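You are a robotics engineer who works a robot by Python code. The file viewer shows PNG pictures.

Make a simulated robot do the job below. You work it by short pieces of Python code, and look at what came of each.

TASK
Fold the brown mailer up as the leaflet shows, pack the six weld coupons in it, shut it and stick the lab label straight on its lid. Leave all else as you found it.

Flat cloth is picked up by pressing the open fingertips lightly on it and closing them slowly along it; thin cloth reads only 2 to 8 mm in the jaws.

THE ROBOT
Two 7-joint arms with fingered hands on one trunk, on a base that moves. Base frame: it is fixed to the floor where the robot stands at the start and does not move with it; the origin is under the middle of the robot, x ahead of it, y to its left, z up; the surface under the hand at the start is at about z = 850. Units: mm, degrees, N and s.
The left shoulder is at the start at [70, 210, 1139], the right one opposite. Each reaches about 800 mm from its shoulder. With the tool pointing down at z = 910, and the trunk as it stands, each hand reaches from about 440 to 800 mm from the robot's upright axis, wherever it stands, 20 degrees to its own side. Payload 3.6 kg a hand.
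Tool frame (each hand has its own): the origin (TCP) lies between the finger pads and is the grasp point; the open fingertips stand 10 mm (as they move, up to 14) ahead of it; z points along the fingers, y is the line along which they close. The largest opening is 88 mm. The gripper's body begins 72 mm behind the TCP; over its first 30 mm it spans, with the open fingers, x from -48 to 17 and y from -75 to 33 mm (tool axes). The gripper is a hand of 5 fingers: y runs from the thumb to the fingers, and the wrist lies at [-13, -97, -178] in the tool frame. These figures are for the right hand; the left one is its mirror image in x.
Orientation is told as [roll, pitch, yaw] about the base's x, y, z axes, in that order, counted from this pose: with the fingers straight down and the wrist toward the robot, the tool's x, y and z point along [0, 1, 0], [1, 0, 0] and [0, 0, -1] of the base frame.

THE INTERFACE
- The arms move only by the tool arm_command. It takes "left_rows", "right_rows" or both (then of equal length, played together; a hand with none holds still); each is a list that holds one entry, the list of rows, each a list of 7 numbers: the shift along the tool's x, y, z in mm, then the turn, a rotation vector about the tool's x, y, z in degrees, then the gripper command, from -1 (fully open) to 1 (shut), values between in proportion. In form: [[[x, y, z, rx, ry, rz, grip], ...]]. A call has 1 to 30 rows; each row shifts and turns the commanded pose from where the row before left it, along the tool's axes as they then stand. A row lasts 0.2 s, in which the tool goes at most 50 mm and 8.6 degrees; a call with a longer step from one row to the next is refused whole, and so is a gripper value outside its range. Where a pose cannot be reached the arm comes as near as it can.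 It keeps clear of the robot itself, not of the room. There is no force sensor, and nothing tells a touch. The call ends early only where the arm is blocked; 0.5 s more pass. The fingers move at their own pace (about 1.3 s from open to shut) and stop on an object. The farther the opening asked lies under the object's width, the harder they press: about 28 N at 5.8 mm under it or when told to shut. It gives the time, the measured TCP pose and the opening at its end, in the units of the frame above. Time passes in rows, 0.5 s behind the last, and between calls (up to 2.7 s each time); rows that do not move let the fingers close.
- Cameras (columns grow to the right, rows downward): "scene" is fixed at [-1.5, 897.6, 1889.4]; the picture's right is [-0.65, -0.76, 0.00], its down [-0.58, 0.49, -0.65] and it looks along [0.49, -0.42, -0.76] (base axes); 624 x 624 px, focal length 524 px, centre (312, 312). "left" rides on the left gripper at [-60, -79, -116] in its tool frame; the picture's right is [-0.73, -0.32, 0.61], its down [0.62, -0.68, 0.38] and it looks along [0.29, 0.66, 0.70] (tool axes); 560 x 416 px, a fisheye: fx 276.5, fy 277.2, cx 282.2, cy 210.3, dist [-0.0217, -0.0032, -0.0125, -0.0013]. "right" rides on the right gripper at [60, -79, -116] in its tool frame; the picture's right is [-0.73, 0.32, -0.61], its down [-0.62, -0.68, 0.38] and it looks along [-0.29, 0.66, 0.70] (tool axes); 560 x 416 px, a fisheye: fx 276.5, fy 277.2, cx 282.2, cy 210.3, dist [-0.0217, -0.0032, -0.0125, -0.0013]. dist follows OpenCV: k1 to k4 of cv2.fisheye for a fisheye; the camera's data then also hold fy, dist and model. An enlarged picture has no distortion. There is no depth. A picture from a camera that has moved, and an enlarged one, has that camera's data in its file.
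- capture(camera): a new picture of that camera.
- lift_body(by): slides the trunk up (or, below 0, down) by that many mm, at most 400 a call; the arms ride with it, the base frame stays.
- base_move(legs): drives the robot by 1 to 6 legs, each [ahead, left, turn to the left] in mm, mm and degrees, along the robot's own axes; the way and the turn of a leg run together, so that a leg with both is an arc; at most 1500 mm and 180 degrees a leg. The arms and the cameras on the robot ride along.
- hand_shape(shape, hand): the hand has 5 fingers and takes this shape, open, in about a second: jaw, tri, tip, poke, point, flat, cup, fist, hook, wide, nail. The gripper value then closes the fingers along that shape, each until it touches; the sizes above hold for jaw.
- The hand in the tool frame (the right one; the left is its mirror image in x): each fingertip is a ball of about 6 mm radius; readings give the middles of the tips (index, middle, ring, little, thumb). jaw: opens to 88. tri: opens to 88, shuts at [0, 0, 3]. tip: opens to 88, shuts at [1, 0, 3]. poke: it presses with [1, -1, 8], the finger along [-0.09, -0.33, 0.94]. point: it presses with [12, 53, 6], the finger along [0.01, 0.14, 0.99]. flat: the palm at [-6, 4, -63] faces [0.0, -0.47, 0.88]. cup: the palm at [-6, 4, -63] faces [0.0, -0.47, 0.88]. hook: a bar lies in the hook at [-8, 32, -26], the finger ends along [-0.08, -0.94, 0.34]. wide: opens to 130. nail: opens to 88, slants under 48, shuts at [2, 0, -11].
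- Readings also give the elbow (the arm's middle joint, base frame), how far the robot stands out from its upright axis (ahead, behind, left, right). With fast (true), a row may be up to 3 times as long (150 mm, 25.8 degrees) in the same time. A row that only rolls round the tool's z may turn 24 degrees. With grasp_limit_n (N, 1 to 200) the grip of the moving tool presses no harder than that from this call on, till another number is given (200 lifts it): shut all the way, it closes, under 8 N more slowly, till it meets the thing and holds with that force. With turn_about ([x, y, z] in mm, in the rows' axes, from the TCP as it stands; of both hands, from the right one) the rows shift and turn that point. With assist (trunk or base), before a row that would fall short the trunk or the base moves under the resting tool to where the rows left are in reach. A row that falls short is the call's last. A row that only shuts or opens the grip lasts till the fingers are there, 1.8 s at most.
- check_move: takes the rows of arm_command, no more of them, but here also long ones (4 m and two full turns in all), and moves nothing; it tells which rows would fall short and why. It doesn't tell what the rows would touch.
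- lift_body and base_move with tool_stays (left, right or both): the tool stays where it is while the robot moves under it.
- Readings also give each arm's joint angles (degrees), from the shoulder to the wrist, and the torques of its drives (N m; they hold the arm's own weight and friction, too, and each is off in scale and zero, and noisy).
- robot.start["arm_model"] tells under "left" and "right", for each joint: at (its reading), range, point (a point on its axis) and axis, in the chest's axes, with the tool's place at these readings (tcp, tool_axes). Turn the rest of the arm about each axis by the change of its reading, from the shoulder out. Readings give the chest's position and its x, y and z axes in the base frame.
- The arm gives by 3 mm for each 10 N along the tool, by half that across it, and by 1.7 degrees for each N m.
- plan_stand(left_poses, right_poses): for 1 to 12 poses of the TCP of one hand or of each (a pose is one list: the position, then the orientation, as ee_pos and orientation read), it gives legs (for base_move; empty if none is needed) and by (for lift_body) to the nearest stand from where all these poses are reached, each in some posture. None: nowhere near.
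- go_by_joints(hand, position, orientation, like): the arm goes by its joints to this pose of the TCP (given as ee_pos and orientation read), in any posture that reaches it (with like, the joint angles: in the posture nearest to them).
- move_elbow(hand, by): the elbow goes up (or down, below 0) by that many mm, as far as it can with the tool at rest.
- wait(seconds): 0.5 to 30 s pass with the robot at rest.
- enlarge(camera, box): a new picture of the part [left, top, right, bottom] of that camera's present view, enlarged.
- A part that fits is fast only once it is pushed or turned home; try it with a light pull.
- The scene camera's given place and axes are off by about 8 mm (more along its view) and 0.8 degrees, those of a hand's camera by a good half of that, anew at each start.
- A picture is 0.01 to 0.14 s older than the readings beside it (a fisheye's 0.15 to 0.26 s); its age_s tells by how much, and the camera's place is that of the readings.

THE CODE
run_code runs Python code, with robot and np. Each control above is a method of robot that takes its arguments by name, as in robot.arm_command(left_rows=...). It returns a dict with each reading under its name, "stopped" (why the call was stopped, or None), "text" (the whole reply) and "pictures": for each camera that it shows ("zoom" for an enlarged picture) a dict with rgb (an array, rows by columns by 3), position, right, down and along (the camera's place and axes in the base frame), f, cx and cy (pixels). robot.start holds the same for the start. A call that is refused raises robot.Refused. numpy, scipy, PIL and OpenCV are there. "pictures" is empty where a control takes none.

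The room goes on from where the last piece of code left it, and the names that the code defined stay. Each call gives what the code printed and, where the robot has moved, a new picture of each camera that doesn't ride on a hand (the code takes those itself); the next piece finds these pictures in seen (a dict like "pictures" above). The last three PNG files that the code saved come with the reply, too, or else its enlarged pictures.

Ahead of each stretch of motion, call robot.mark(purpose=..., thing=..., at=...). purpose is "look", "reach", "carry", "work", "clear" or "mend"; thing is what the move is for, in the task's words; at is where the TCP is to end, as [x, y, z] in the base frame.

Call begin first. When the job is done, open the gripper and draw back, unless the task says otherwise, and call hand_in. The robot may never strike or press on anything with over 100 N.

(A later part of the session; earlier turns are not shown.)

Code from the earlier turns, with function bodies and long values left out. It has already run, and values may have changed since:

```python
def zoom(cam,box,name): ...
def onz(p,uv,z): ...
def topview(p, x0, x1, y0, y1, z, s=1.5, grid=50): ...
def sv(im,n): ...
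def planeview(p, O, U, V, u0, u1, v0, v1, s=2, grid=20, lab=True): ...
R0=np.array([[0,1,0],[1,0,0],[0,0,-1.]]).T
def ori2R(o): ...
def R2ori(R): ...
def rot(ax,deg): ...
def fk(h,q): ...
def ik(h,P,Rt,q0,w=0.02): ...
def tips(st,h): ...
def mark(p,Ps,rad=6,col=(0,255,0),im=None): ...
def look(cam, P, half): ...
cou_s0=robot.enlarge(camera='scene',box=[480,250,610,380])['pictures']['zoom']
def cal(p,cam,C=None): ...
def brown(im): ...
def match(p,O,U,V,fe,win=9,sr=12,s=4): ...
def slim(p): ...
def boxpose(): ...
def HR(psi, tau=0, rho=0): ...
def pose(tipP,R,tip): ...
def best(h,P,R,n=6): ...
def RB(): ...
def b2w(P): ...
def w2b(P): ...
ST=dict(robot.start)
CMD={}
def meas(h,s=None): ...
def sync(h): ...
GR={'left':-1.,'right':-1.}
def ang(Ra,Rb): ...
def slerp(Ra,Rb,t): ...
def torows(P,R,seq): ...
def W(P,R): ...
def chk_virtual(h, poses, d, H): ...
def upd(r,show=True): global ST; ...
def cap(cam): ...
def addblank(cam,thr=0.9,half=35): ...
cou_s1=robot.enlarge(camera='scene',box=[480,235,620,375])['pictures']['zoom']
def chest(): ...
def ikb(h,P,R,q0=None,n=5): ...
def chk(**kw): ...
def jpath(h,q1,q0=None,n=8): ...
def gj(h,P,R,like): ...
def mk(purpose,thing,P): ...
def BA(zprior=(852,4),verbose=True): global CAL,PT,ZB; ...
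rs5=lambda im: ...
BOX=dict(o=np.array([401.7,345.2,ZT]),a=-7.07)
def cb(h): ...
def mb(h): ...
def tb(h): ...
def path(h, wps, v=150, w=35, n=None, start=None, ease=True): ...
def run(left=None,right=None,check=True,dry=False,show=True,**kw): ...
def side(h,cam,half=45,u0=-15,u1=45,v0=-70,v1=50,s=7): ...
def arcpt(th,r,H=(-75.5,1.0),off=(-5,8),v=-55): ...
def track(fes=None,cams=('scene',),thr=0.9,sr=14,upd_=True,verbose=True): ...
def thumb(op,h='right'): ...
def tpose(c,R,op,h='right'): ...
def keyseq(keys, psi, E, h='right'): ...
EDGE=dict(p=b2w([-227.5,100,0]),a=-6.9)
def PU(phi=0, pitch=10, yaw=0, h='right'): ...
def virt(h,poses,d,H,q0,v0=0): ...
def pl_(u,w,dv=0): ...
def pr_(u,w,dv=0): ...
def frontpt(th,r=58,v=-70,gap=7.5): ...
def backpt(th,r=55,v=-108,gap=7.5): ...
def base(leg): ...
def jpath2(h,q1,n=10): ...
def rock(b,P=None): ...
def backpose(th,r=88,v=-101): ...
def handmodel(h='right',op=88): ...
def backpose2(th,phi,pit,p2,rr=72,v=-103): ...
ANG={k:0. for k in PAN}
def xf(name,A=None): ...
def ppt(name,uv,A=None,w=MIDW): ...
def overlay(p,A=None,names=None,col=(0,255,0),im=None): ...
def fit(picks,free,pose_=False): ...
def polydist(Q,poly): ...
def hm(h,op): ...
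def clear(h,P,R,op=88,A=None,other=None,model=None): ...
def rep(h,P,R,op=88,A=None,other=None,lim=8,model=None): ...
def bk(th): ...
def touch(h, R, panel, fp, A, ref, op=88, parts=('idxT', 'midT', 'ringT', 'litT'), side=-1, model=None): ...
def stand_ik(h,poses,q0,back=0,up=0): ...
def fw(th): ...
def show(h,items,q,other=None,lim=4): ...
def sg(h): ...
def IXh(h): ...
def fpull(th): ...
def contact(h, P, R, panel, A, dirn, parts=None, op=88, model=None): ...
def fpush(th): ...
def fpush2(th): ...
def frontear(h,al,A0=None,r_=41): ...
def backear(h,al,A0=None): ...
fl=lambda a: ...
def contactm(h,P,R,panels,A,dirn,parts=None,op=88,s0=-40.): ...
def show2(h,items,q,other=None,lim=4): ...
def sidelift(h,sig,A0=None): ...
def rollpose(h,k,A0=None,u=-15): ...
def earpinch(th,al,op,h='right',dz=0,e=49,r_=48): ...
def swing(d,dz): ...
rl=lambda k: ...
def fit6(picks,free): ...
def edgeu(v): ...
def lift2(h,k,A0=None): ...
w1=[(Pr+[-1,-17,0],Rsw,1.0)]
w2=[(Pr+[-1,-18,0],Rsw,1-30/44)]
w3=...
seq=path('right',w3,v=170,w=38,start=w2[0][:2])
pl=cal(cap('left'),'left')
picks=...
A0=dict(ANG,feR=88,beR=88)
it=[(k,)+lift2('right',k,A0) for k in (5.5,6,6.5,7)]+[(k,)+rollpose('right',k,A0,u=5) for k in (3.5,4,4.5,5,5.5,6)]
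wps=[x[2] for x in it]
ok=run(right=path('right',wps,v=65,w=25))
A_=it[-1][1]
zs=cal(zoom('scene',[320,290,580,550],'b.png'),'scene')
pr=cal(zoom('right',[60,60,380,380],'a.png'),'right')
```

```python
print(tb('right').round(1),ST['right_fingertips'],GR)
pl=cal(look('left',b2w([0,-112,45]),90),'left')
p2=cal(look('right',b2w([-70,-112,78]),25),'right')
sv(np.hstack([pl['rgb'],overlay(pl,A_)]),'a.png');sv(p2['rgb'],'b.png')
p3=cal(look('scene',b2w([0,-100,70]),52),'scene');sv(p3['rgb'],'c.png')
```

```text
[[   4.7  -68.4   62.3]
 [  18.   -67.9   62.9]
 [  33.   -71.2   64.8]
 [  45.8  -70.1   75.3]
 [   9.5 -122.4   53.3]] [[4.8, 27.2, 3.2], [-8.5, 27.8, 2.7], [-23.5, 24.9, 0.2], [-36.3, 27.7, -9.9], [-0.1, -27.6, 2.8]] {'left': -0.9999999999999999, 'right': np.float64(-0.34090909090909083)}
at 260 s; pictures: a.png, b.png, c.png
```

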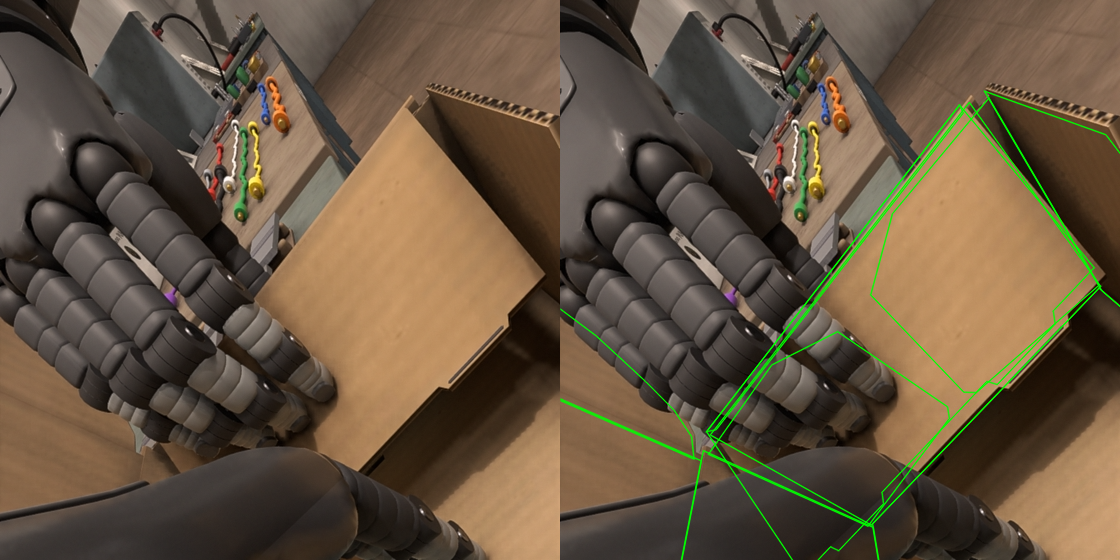

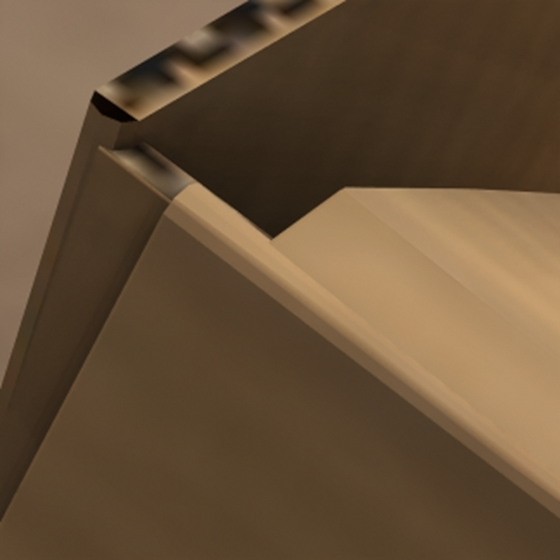

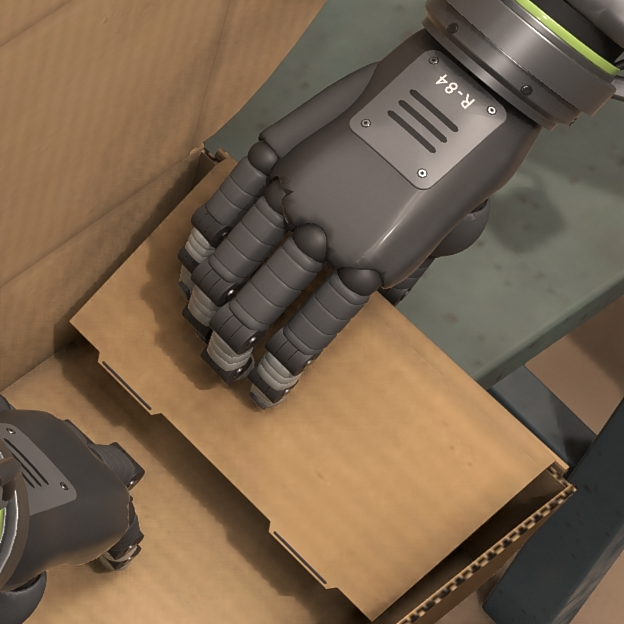

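```python
GR['right']=1-44/44
wps=[rollpose('right',k,A0,u=uu)[1] for k,uu in ((7,4),(7.5,3),(8,2),(9,1))]
wps[-1]=(wps[-1][0],wps[-1][1],1-12/44)
mk('work','right inner panel of the mailer',wps[-1][0])
S=path('right',wps,v=35,w=20)
ok=run(right=S+[(S[-1][0],S[-1][1],1.0)]*2,grasp_limit_n=200)
A_=dict(A0,outR=90,spR=90,inR=90)
zs=cal(zoom('scene',[320,290,580,550],'b.png'),'scene');sv(overlay(zs,A_),'c.png')
pl=cal(look('left',b2w([-10,-112,35]),80),'left');p1=cal(look('left',b2w([-40,-112,0]),25),'left')
sv(np.hstack([pl['rgb'],p1['rgb']]),'a.png');print(tb('right').round(1))
```

```text
left box [ 8.4 39.3 11.2] ori [  0.3  -0.4 -95.4] open 86.1 q [ 50.  22. -80.  71. -93.  46. 127.] dev [ 1.1 -2.4  4.2] 1.4
right box [   5.7 -112.    33.5] ori [ 0.1 -0.3 85.1] open 22.3 q [ 37.  36. -52.  77.  86. -66. -73.] dev [-0.3  3.2  1.2] 0.4
[[   1.   -94.8   30.8]
 [  14.3  -94.    30.3]
 [  28.5  -94.    32.7]
 [  41.3  -97.4   42.8]
 [   4.  -123.6   32.4]]
at 263 s; pictures: scene, b.png, c.png, a.png
```

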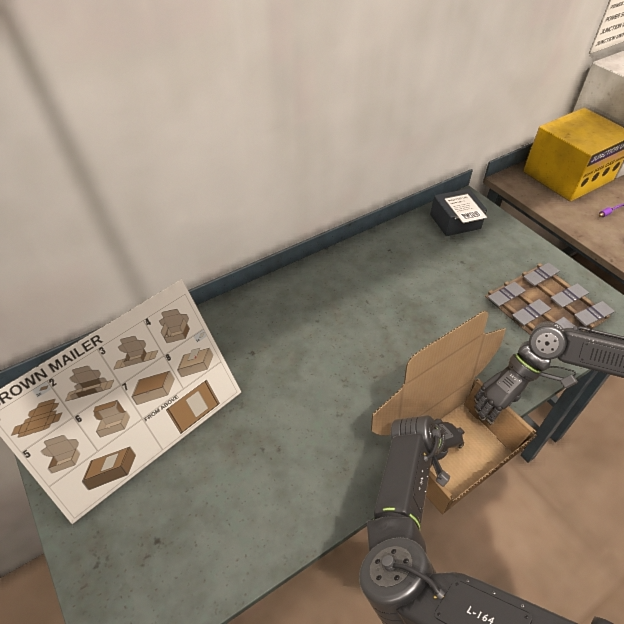

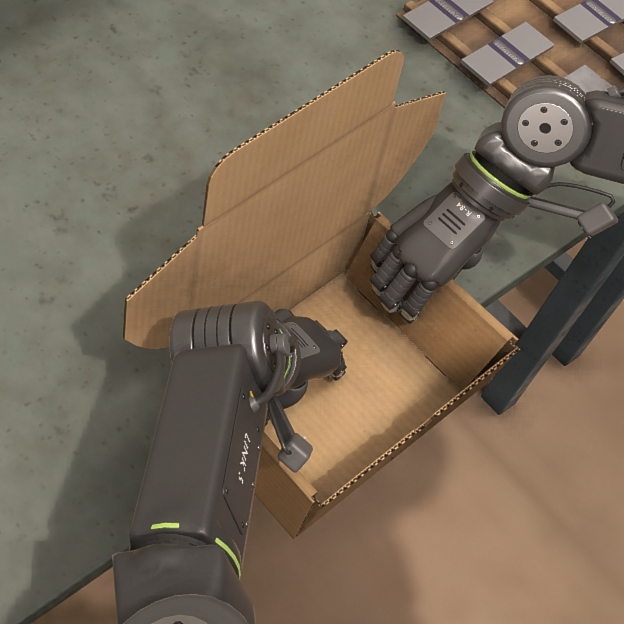

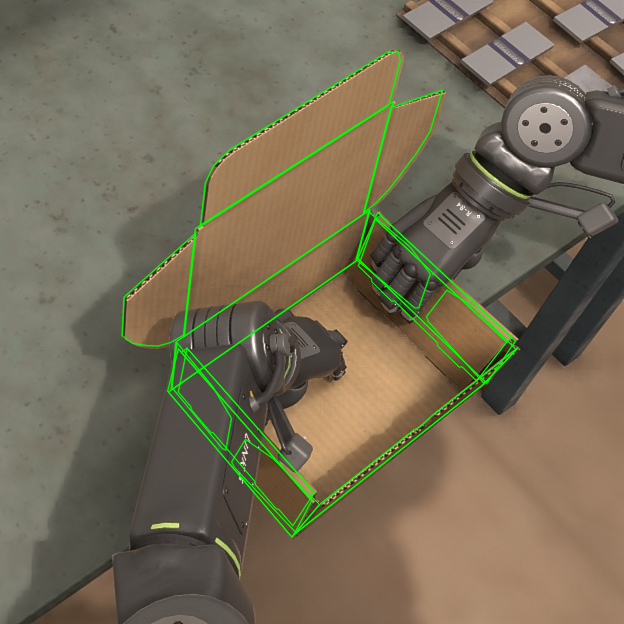

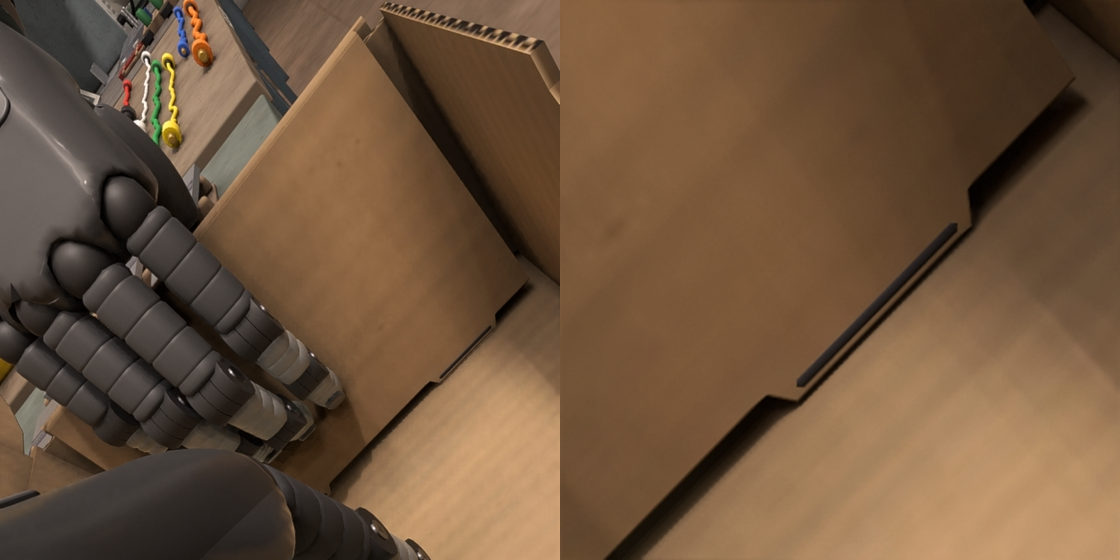

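```python
p3=cal(look('scene',b2w([-20,-105,30]),40),'scene')
picks=[(pl,'inR',(-71.5,-279.5),(529,280)),(pl,'inR',(-74.5,-203),(360,36)),(pl,'outR',(-78,-196.5),(360,19)),(pl,'inR',(-28,-283),(441,383)),(pl,'inR',(-53,-283),(495,325))]
sv(np.hstack([p3['rgb'],overlay(p3,A_,names=['base','inR','outR','front'])]),'b.png')
sv(overlay(pl,A_,names=['base','inR','outR','front']),'a.png')
for uv in [(441,383),(495,325),(529,280)]: print(w2b(onz(pl,uv,853)).round(1),w2b(onz(pl,uv,856)).round(1))
p2=cal(look('right',b2w([-20,-118,50]),80),'right');sv(np.hstack([p2['rgb'],overlay(p2,A_,names=['base','inR','outR','front'])]),'c.png')
print(ST['right_fingertips'])
```

```text
[-29.5 -93.7   3. ] [-30.  -88.5   6. ]
[-55.  -95.2   3. ] [-54.9 -90.    6. ]
[-72.3 -99.9   3. ] [-71.8 -94.6   6. ]
[[4.6, 17.2, 2.8], [-8.7, 18.0, 3.3], [-22.9, 17.9, 0.9], [-35.7, 14.5, -9.3], [1.8, -11.6, 1.0]]
at 263 s; pictures: b.png, a.png, c.png
```

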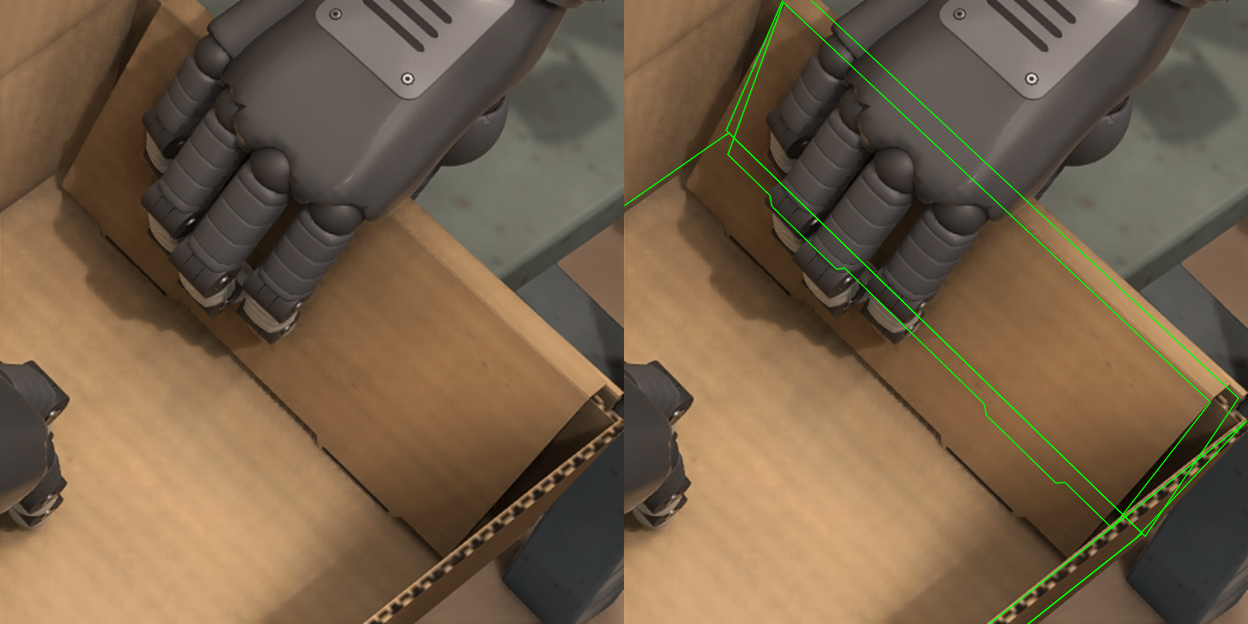

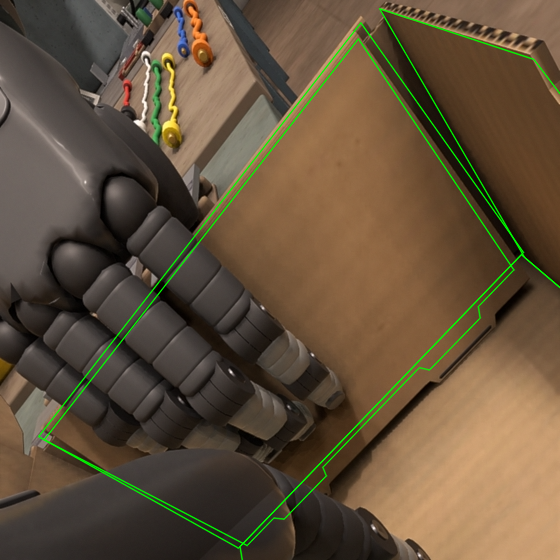

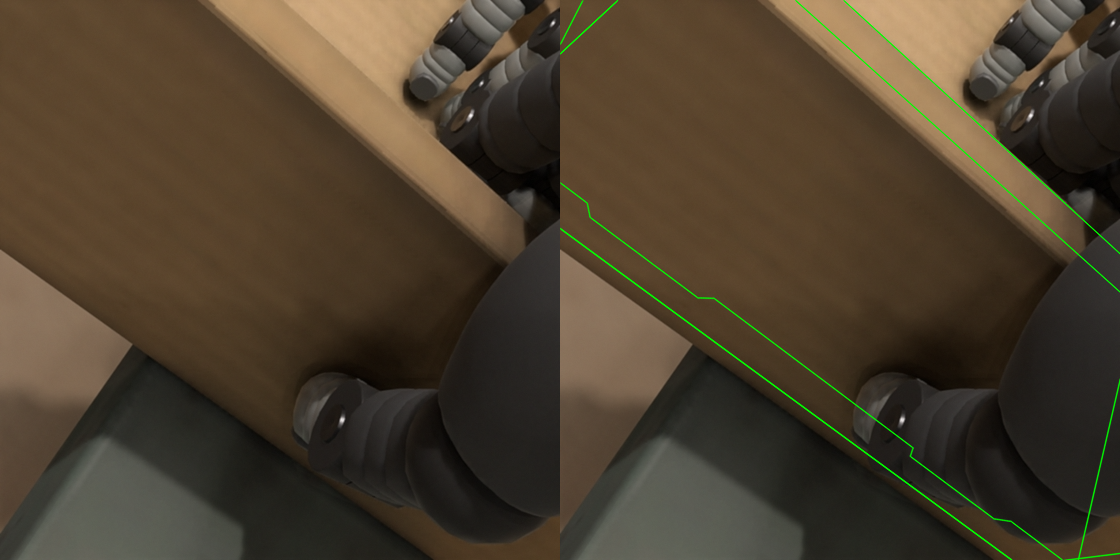

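```python
Rr=HR(90,-2)
for w_,t_ in ((21,-2),(23,7)): print(rep('right',np.array([6,-114,w_]),HR(90,t_),op=20,A=dict(A_,spR=80,inR=90),other=('left',*cb('left'),88),lim=8))
mk('work','right inner panel of the mailer',(6,-115,22))
P,R=cb('right')
S=[(np.array([6,-113,31.]),R,1-32/44),(np.array([6,-112,26.]),HR(90,-1),1-32/44),(np.array([6,-112,21.]),Rr,1-32/44),(np.array([6,-114,21.]),Rr,1-15/44),(np.array([6,-115,21.]),Rr,1.0),(np.array([6,-115,21.]),Rr,1.0)]
ok=run(right=S)
print(tb('right').round(1))
pl=cal(look('left',b2w([-10,-112,35]),80),'left');p1=cal(look('left',b2w([-40,-112,0]),25),'left')
sv(np.hstack([overlay(pl,A_,names=['base','inR']),p1['rgb']]),'a.png')
```

```text
beR:thT+4,thM+6 | outR:thT+3,thM+5,thB+7 | spR:thB+8 | inR:idxT-5,midT-5,ringT-4,litT-1
feR:thT+8 | beR:thT+4 | outR:thT+2,thM+7 | spR:palm+6,idxP+6,litP+7 | inR:idxT-4,midT-4,ringT-4,litT-2
left box [ 7.9 37.7 11.3] ori [  0.4  -0.5 -95.4] open 85.5 q [ 50.  22. -80.  72. -93.  46. 127.] dev [ 0.6 -4.   4.3] 1.6
right box [   6.5 -115.9   21.8] ori [-0.2  1.8 84.8] open 13.1 q [ 38.  36. -55.  76.  85. -64. -72.] dev [ 0.5 -0.9  0.8] 0.3
[[   0.2 -104.4   19.1]
 [  14.7 -104.    19. ]
 [  29.2 -103.4   22.1]
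 [  42.7 -102.6   31.4]
 [   4.2 -119.9   22.6]]
at 264 s; pictures: scene, a.png
```

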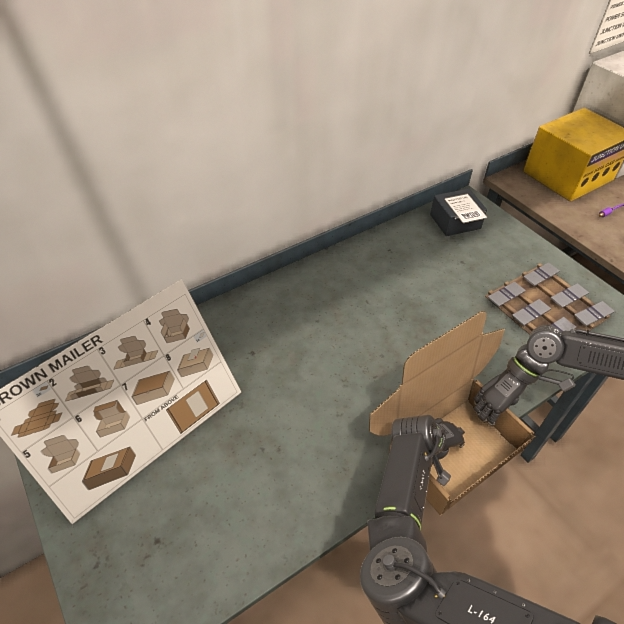

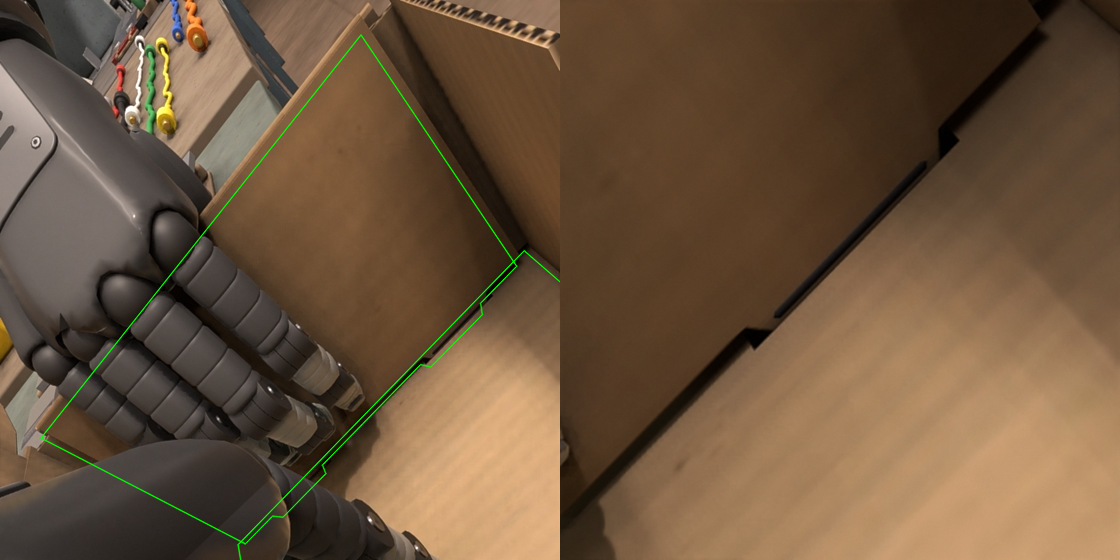

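```python
ANG.update(outR=90,spR=90,inR=90,feR=90,beR=90,feL=90,beL=90)
print(w2b(cal(cap('right'),'right')['position']).round(),w2b(cal(cap('left'),'left')['position']).round())
p1=cal(look('right',b2w([-40,112,0]),22),'right');p2=cal(look('left',b2w([-40,108,2]),40),'left')
sv(np.hstack([p1['rgb'],overlay(p1,names=['base','inL'])]),'a.png');sv(np.hstack([p2['rgb'],overlay(p2,names=['base','inL'])]),'b.png')
zs=cal(zoom('scene',[320,290,580,550],'c.png'),'scene');sv(overlay(zs),'c.png')
```

```text
[ -54. -197.  143.] [-51. 116. 127.]
at 264 s; pictures: a.png, b.png, c.png
```

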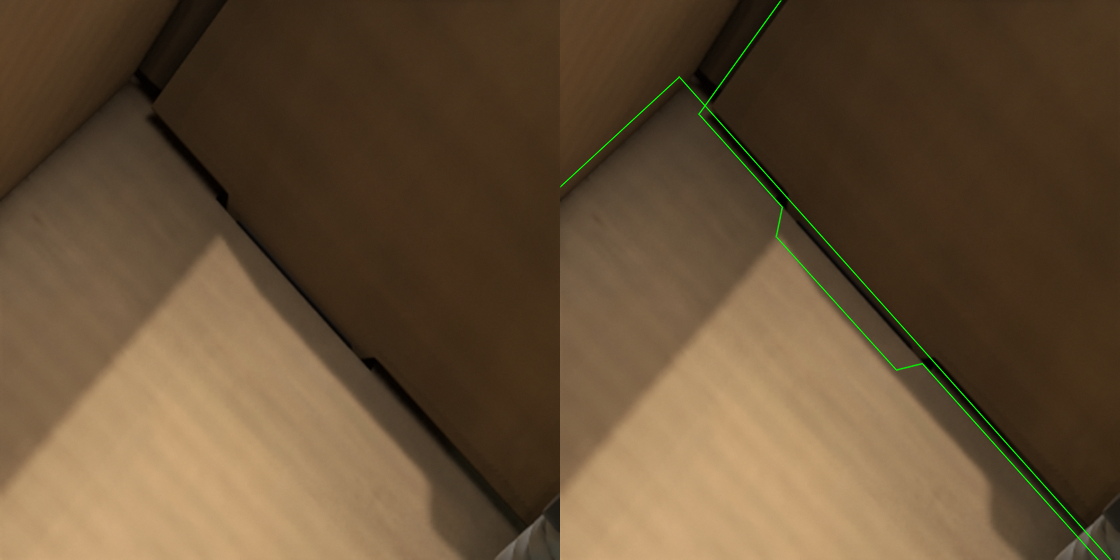

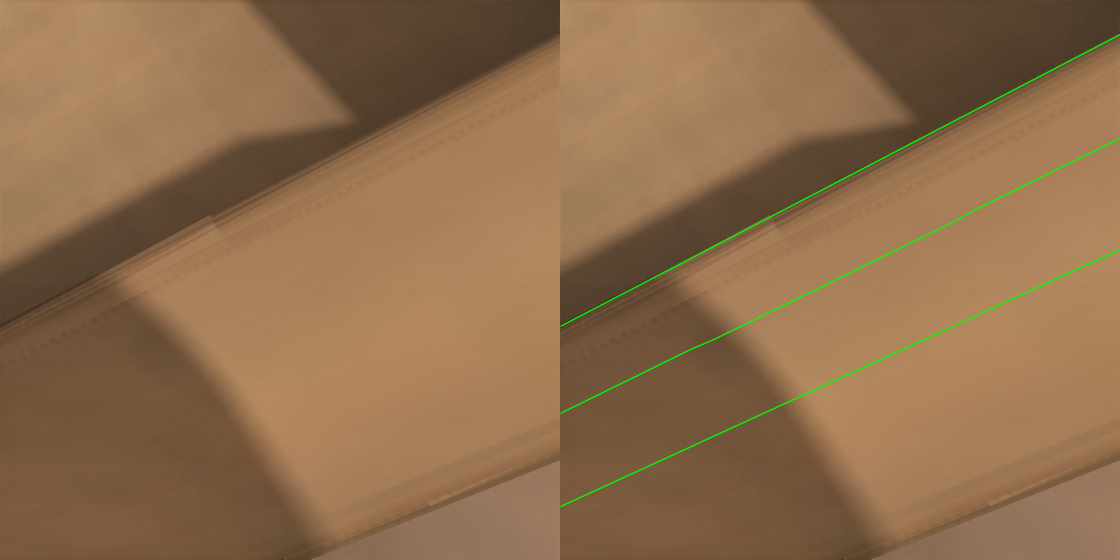

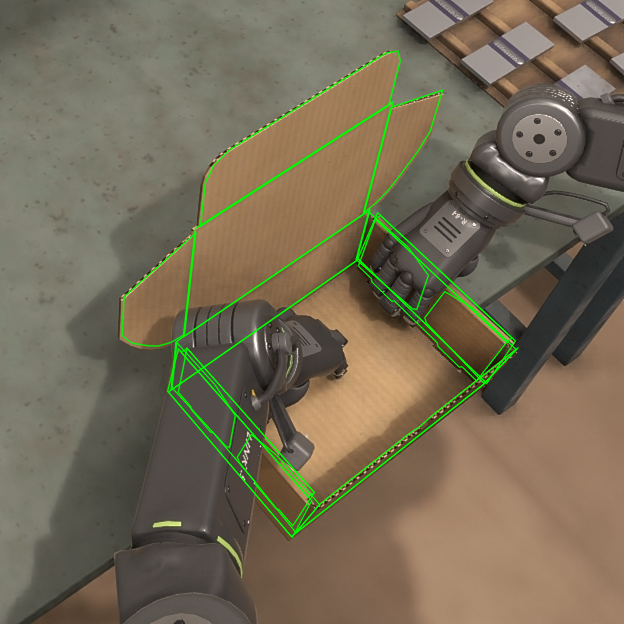

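```python
Rl=HR(-90,-2)
wl=[((7,44,60),HR(-90,-1),-1),((7,52,99),Rl,-1),((6,100,100),Rl,1-60/44),((6,113,80),Rl,1-44/44),((6,114,40),Rl,1-38/44),((6,114,21),Rl,1-36/44)]
mk('reach','left side wall of the mailer',(6,114,21))
L=path('left',wl,v=150)
ok=run(left=L,show=False)
mk('work','left inner panel of the mailer',(6,115,21))
ok=ok and run(left=[(np.array([6,115,21.]),Rl,1-15/44),(np.array([6,115,21.]),Rl,1.),(np.array([6,115,21.]),Rl,1.)],grasp_limit_n=200)
print(tb('left').round(1),ST['left_fingertips'],ST['right_fingertips'])
p1=cal(look('right',b2w([-40,112,0]),22),'right');p2=cal(look('left',b2w([-40,-112,0]),22),'left')
sv(np.hstack([p1['rgb'],p2['rgb']]),'a.png')
zs=cal(zoom('scene',[320,290,580,550],'c.png'),'scene');sv(overlay(zs),'c.png')
```

```text
left box [  6.3 115.1  21.3] ori [  0.    1.9 -95.1] open 5.7 q [ 50.  33. -79.  79. -91.  49. 124.] dev [0.3 0.1 0.3] 0.1
right box [   6.9 -114.9   22.3] ori [-0.2  1.9 84.9] open 12.0 q [ 38.  36. -55.  76.  85. -64. -72.] dev [0.9 0.1 1.3] 0.2
[[  1.1 111.7  18.1]
 [ 15.3 110.6  18.2]
 [ 29.7 109.9  20.9]
 [ 42.1 110.2  31.2]
 [  6.5 129.   20.1]] [[-5.2, 3.5, 3.1], [9.0, 4.6, 2.9], [23.4, 5.2, 0.2], [35.8, 4.6, -10.1], [0.2, -13.9, 1.7]] [[4.3, 12.1, 2.9], [-9.7, 12.1, 1.4], [-23.4, 11.3, -0.7], [-35.3, 12.0, -10.7], [0.1, -4.4, 0.3]]
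at 269 s; pictures: scene, a.png, c.png
```

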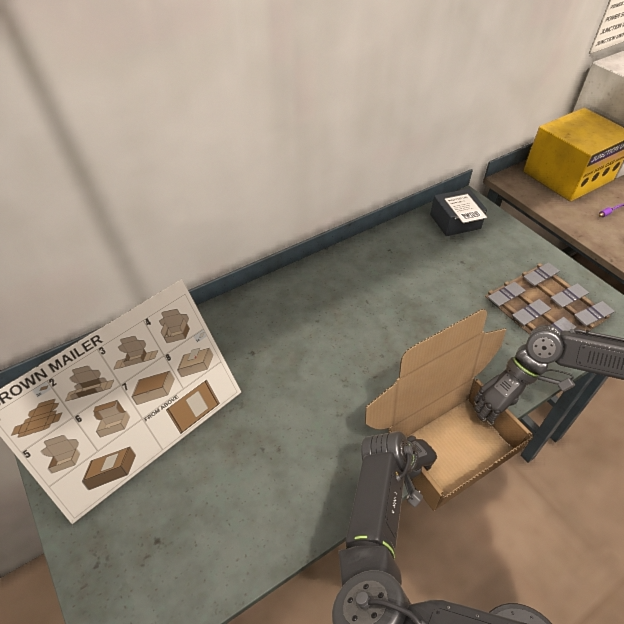

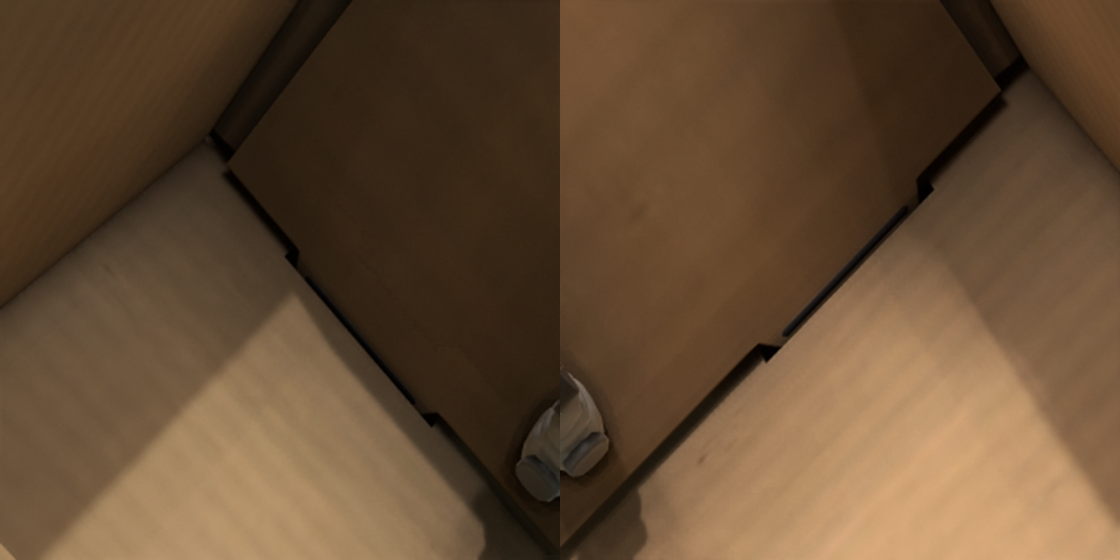

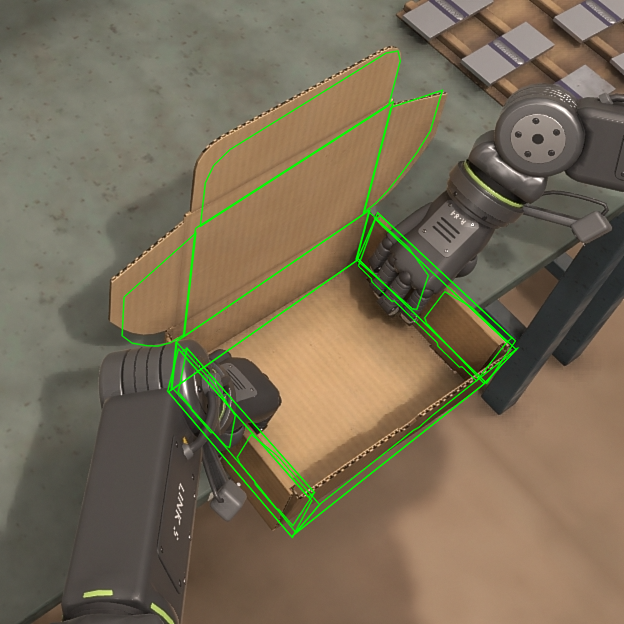

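```python
picks=[(zs,'dustR',(274,-176),(440,92)),(zs,'dustL',(274,176),(111,281)),(zs,'front',(-155,-115.5),(513,350)),(zs,'front',(-155,115.5),(298,497)),(zs,'outL',(-78,118.5),(273,528)),(zs,'outR',(-78,-196.5),(510,337)),(zs,'outR',(78,-196.5),(376,209))]
x=fit6(picks,['back','front'])
fit(picks,['back','front'],True)
print(BOX,tb('left').round(1),tb('right').round(1))
sv(overlay(zs),'c.png')
print([k for k in cou_s0], cou_s0['rgb'].shape, cou_s1['rgb'].shape, cou_s0.get('cal'))
sv(np.hstack([cou_s0['rgb'],cou_s1['rgb']]),'a.png')
```

```text
t [6.8 3.8 2.9] rpy [-0.8  2.5 -3.3] {'back': np.float64(86.5), 'front': np.float64(82.3)} res [ 2.9 -1.4 -2.7  0.5  0.3 -0.   1.4 -1.2  1.2 -0.6 -2.5  2.  -1.1  1. ]
{'back': 84.7, 'front': 83.8} dpose [ 9.53  1.99 -2.52] res [ 2.3 -3.   0.7 -0.6 -2.4  0.3  3.1 -0.5  1.2 -0.7 -3.5  4.1 -1.3  0.6]
{'o': array([199.97309046, 339.17055599, 850.        ]), 'a': np.float64(-7.707302439095338)} [[-13.  108.3  18.1]
 [  1.2 107.9  18.2]
 [ 15.6 107.9  20.9]
 [ 28.  108.7  31.2]
 [ -8.4 125.9  20.1]] [[  -2.1 -106.    19. ]
 [  11.9 -105.3   20.5]
 [  25.6 -105.4   22.7]
 [  37.4 -103.8   32.7]
 [   2.8 -122.2   22.1]]
['position', 'right', 'down', 'along', 'f', 'cx', 'cy', 'age_s', 'rgb'] (624, 624, 3) (624, 624, 3) None
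at 269 s; pictures: c.png, a.png
```

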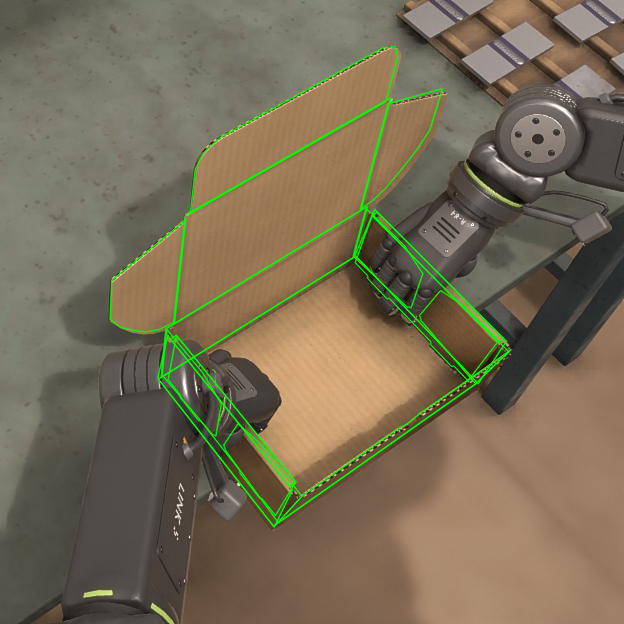

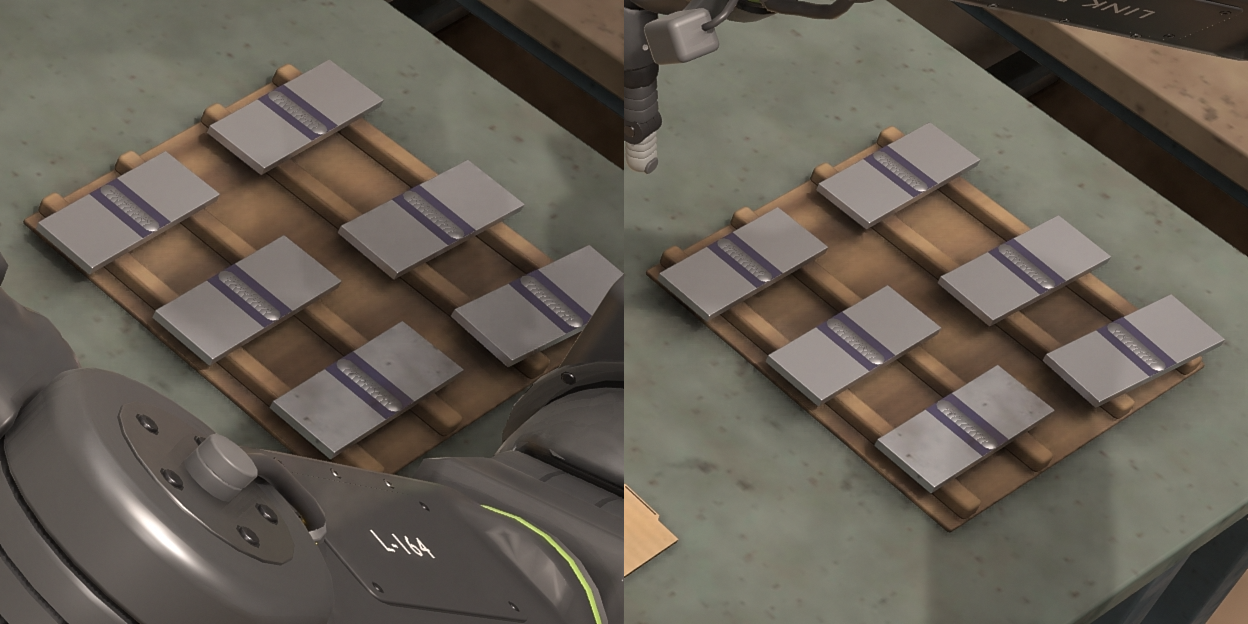

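```python
cs=cal(cou_s1,'scene')
# top-face corners in the picture: far-left, far-right, near-right, near-left
CPX={'FL':[(660,266),(779,208),(827,246),(704,309)],'FR':[(817,181),(932,123),(980,158),(864,221)],
'ML':[(766,352),(888,286),(940,325),(818,395)],'MR':[(937,275),(1059,216),(1110,255),(990,318)],
'NL':[(876,436),(999,365),(1054,409),(931,484)],'NR':[(1045,355),(1171,294),(1225,339),(1098,402)]}
for z in (872,):
  for k,v in CPX.items():
    Q=np.array([onz(cs,(a-624,b),z) for a,b in v]);d=(Q[0]-Q[1]+Q[3]-Q[2])/2;e=(Q[0]-Q[3]+Q[1]-Q[2])/2
    print(k,Q.mean(0).round(1),'len',np.linalg.norm(d).round(1),'wid',np.linalg.norm(e).round(1),'yaw',(np.degrees(np.arctan2(d[1],d[0]))-90).round(1),np.degrees(np.arctan2(e[1],e[0])).round(1))
print('rack',[onz(cs,(a-624,b),855).round() for a,b in [(646,271),(950,528),(1203,364)]])
im=topview(cs,140,480,-360,0,872,s=2,grid=50);sv(im,'a.png')
s0=cal(cap('scene'),'scene');sv(topview(s0,0,800,-450,750,850,s=0.8,grid=100),'b.png')
print(EDGE,ST['robot x, y, heading'])
```

```text
FL [ 393.9 -105.5  872. ] len 97.0 wid 38.0 yaw -9.7 -9.4
FR [ 376.5 -238.8  872. ] len 100.6 wid 38.0 yaw -8.7 -8.4
ML [ 313.8 -100.8  872. ] len 99.0 wid 37.7 yaw -8.5 -5.5
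MR [ 282.6 -227.3  872. ] len 100.2 wid 38.6 yaw -10.7 -8.5
NL [237.1 -95.9 872. ] len 99.5 wid 38.8 yaw -8.4 -7.9
NR [ 206.3 -219.5  872. ] len 100.8 wid 39.3 yaw -12.3 -12.1
rack [array([431., -68., 855.]), array([205., -41., 855.]), array([ 177., -256.,  855.])]
{'p': array([190.91049205, 467.95135208, 850.        ]), 'a': -6.9} [-280.2, 435.7, -6.9]
at 269 s; pictures: a.png, b.png
```

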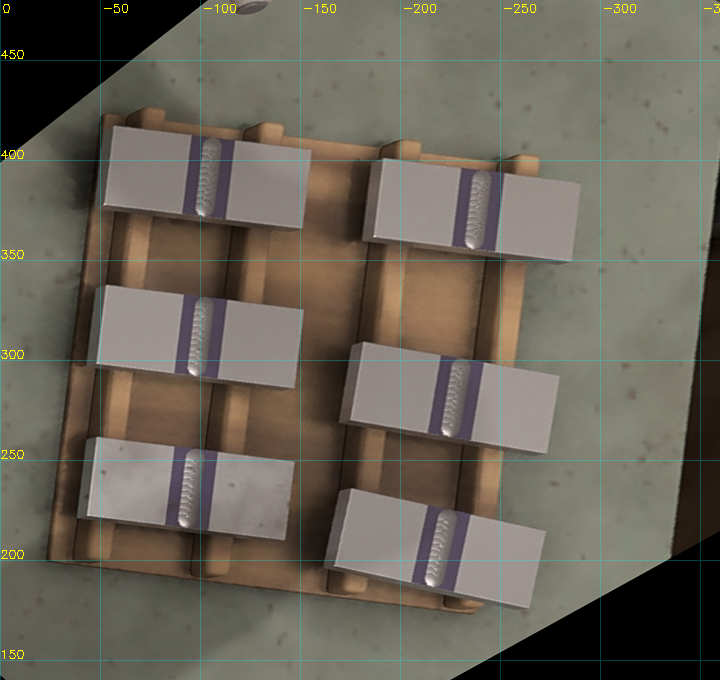

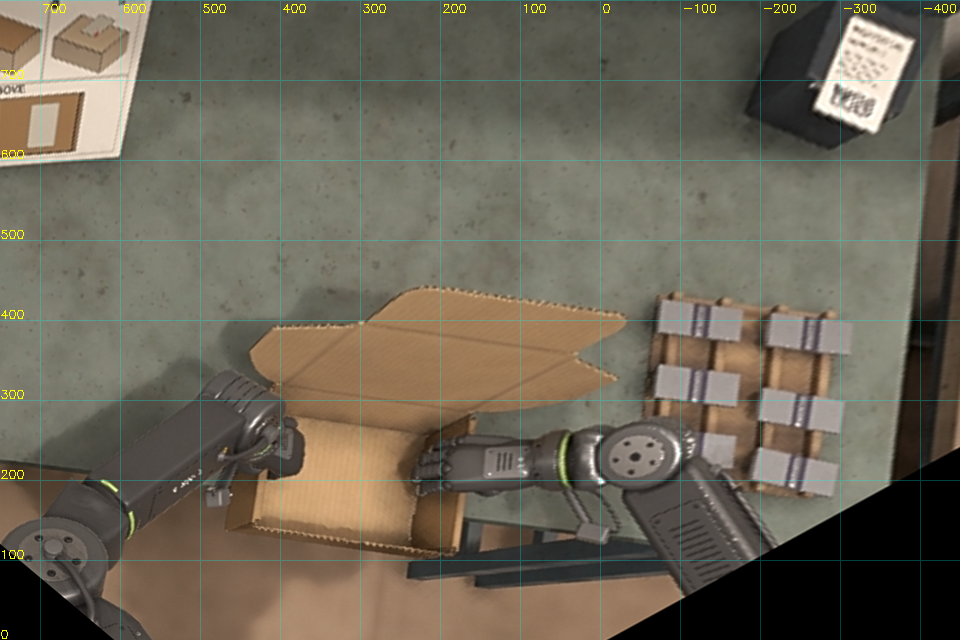

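```python
COU={}
for k,v in CPX.items():
    Q=np.array([onz(cs,(a-624,b),872) for a,b in v]);d=(Q[0]-Q[1]+Q[3]-Q[2])/2
    COU[k]=(Q.mean(0),np.degrees(np.arctan2(d[1],d[0]))-90)
c0,Ac=chest()
def ikw(h,Pw,Rw,c,q0):
    q,e,m=ik(h,Ac.T@(Pw-c),Ac.T@Rw,np.array(q0,float));return q,round(e,1),round(m)
def Rw_(yaw,tau=0): return rot([0,0,1],yaw)@rot([0,1,0],-tau)@R0
leg=np.array([99,-153,0.]);hd=rot([0,0,1],-6.9)
for extra in ([0,0,0],[-40,0,0],[0,0,-100]):
    c=c0+hd@(leg+extra);ob=BOX['o']+hd@leg;print('chest',c.round(),'box',ob.round())
    q=np.array(ST['right_joint angles'])
    for psi in (90,70,50,30,10):
        q,e,m=ikw('right',ob+RB()@[0,-150,130],Rw_(psi-7),c,q)
    print('turn',q.round(),e,m)
    for k,(P,y) in COU.items():
        r=ikw('right',P,Rw_(y),c,q);r2=ikw('right',P+[0,0,110],Rw_(y),c,q);print(k,r[0].round(),r[1:],r2[0].round(),r2[1:])
    for uv in ((20,35),(-24,-35)):
        r=ikw('right',ob+RB()@[*uv,10],Rw_(-7.7),c,q);r2=ikw('right',ob+RB()@[*uv,115],Rw_(-7.7),c,q);print(uv,r[0].round(),r[1:],r2[0].round(),r2[1:])
```

```text
chest [-194.  271. 1321.] box [280. 175. 850.]
turn [ 65.  58. -92. 118.  31. -57.  68.] 0.0 24
FL [ 48.  38. -65.  60.  41. -39.  36.] (np.float64(0.0), 42) [ 65.  49. -80.  78.  50. -48.  44.] (np.float64(0.0), 33)
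FR [ 51.  40. -63.  37.  78. -30.  -9.] (np.float64(0.0), 35) [ 59.  54. -68.  61.  70. -42.  10.] (np.float64(0.0), 39)
ML [ 40.  52. -68.  84.  32. -41.  52.] (np.float64(0.0), 40) [ 60.  62. -81. 100.  43. -50.  55.] (np.float64(0.0), 31)
MR [ 39.  62. -67.  74.  53. -27.  31.] (np.float64(0.0), 54) [ 48.  73. -67.  90.  59. -39.  32.] (np.float64(0.0), 42)
NL [ 29.  62. -64. 101.  21. -43.  63.] (np.float64(0.0), 38) [ 51.  74. -77. 116.  35. -51.  63.] (np.float64(0.0), 28)
NR [ 26.  73. -64.  91.  34. -26.  55.] (np.float64(0.0), 53) [ 23.  85. -50. 106.  49. -36.  46.] (np.float64(0.0), 38)
(20, 35) [  60.   16. -104.   84.   21.  -65.   96.] (np.float64(0.0), 16) [  87.   15. -120.  100.   40.  -67.  108.] (np.float64(0.0), 14)
(-24, -35) [  56.   31. -102.  101.   13.  -68.   96.] (np.float64(0.0), 13) [  87.   29. -122.  116.   31.  -70.  111.] (np.float64(0.0), 11)
chest [-234.  275. 1321.] box [280. 175. 850.]
turn [ 66.  54. -90. 109.  36. -55.  63.] 0.0 26
FL [ 52.  28. -62.  41.  49. -35.  21.] (np.float64(0.0), 39) [ 66.  41. -78.  64.  55. -46.  35.] (np.float64(0.0), 35)
FR [ 60.  27. -77.  11. 106. -27. -31.] (np.float64(13.9), 9) [ 63.  43. -65.  43.  74. -42.  -2.] (np.float64(0.0), 39)
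ML [ 43.  46. -66.  73.  37. -40.  43.] (np.float64(0.0), 41) [ 62.  56. -80.  89.  47. -48.  49.] (np.float64(0.0), 33)
MR [ 43.  54. -66.  62.  61. -29.  19.] (np.float64(0.0), 52) [ 53.  65. -67.  80.  62. -41.  25.] (np.float64(0.0), 40)
NL [ 37.  58. -69.  93.  27. -41.  58.] (np.float64(0.0), 40) [ 56.  68. -79. 108.  39. -50.  58.] (np.float64(0.0), 31)
NR [ 33.  67. -66.  83.  43. -27.  44.] (np.float64(0.0), 54) [ 38.  78. -59.  98.  53. -39.  39.] (np.float64(0.0), 42)
(20, 35) [ 57.  13. -97.  75.  22. -61.  87.] (np.float64(0.0), 20) [  83.   15. -114.   91.   41.  -64.   98.] (np.float64(0.0), 17)
(-24, -35) [ 55.  28. -98.  93.  16. -64.  90.] (np.float64(0.0), 17) [  83.   29. -116.  108.   33.  -67.  102.] (np.float64(0.0), 14)
chest [-194.  271. 1221.] box [280. 175. 850.]
turn [  90.   61. -103.  126.   48.  -61.   68.] 0.0 18
FL [ 63.  48. -79.  77.  49. -47.  44.] (np.float64(0.0), 34) [ 84.  54. -92.  86.  62. -54.  45.] (np.float64(0.0), 27)
FR [ 61.  54. -73.  60.  72. -39.  10.] (np.float64(0.0), 42) [ 77.  61. -81.  70.  76. -49.  14.] (np.float64(0.0), 32)
ML [ 58.  62. -79.  99.  42. -49.  55.] (np.float64(0.0), 32) [ 83.  67. -93. 107.  56. -56.  53.] (np.float64(0.0), 25)
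MR [ 47.  72. -66.  89.  58. -38.  32.] (np.float64(0.0), 43) [ 69.  79. -76.  97.  68. -50.  29.] (np.float64(0.0), 31)
NL [ 48.  73. -76. 115.  34. -50.  63.] (np.float64(0.0), 29) [ 77.  79. -88. 124.  51. -59.  57.] (np.float64(0.0), 20)
NR [ 22.  84. -50. 105.  48. -35.  47.] (np.float64(0.0), 39) [ 24.  94. -38. 113.  65. -44.  39.] (np.float64(0.0), 31)
(20, 35) [  86.   15. -119.   99.   39.  -67.  108.] (np.float64(0.0), 14) [ 106.   15. -122.  108.   56.  -64.  108.] (np.float64(0.0), 17)
(-24, -35) [  86.   29. -122.  116.   30.  -70.  111.] (np.float64(0.0), 11) [ 109.   28. -126.  125.   48.  -67.  112.] (np.float64(0.0), 14)
at 269 s; pictures: none, as the robot has not moved
```

```python
Pl,Rl=cb('left');Pr,Rr=cb('right')
tgt=np.array([280,175,850.])
robot.mark(purpose='carry',thing='brown mailer',at=[float(x) for x in (tgt+RB()@Pr).round(1)])
ok=run(left=path('left',[(Pl+[0,0,10],Rl)],n=2),right=path('right',[(Pr+[0,0,10],Rr)],n=2))
m0={h:meas(h) for h in ('left','right')};c0m={h:(CMD[h][0].copy(),CMD[h][1].copy()) for h in m0};h0=np.array(ST['robot x, y, heading'])
r=robot.base_move(legs=[[99,-153,0]]);upd(r,False);print(r['text'][:300])
h1=np.array(r['robot x, y, heading']);m1={h:meas(h) for h in m0}
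d0=m0['left'][0]-m0['right'][0];d1=m1['left'][0]-m1['right'][0]
da=h1[2]-h0[2];print(h0,h1,np.degrees(np.arctan2(d1[1],d1[0])-np.arctan2(d0[1],d0[0])))
mid0=(m0['left'][0]+m0['right'][0])/2;mid1=(m1['left'][0]+m1['right'][0])/2;print(mid1-mid0)
Q=rot([0,0,1],da);sh=mid1-Q@mid0;sh[2]=0
BOX['o']=Q@BOX['o']+sh;BOX['a']+=da
for h in m0: CMD[h]=(Q@c0m[h][0]+sh,Q@c0m[h][1])
upd(ST);print(BOX)
zs=cal(zoom('scene',[340,220,600,480],'b.png'),'scene');sv(overlay(zs),'c.png')
```

```text
left box [ -7.1 112.9  30.6] ori [  0.    1.9 -95.5] open 0.6 q [ 51.  34. -79.  81. -91.  50. 125.] dev [ 1.2  1.  -0.4] 0.3
right box [   0.8 -116.8   29.4] ori [-0.2  1.9 84.9] open 11.8 q [ 38.  37. -55.  78.  85. -65. -70.] dev [-1.1  1.1 -1.6] 0.2
t: 272.6
left_ee_pos: [286.3, 290.2, 881.3]
left_orientation: [0.0, 1.9, -95.4]
left_opening: 0.9
left_shape: jaw
left_fingertips: [[-4.2, 2.9, 3.3], [8.8, 4.6, 1.8], [23.4, 5.2, 0.2], [36.4, 4.6, -10.0], [-0.4, -11.8, 1.3]]
left_joint angles: [51.0, 33.7, -78.8, 80.9, -91.3, 49.7, 125.3]
left_joint
[-280.2  435.7   -6.9] [-198.1  272.4   -6.7] 0.8963086756371034
[  80.   -161.85    1.5 ]
left box [ -8.5 112.7  31.3] ori [  0.    1.9 -95.4] open 0.9 q [ 51.  34. -79.  81. -91.  50. 125.] dev [-0.2  0.8  0.3] 0.4
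right box [   2.2 -116.6   31.7] ori [-0.2  1.9 84.9] open 9.7 q [ 38.  37. -55.  78.  85. -65. -70.] dev [0.3 1.2 0.7] 0.2
{'o': array([279.96776218, 177.33232101, 850.        ]), 'a': np.float64(-7.507302439095338)}
at 273 s; pictures: scene, b.png, c.png
```

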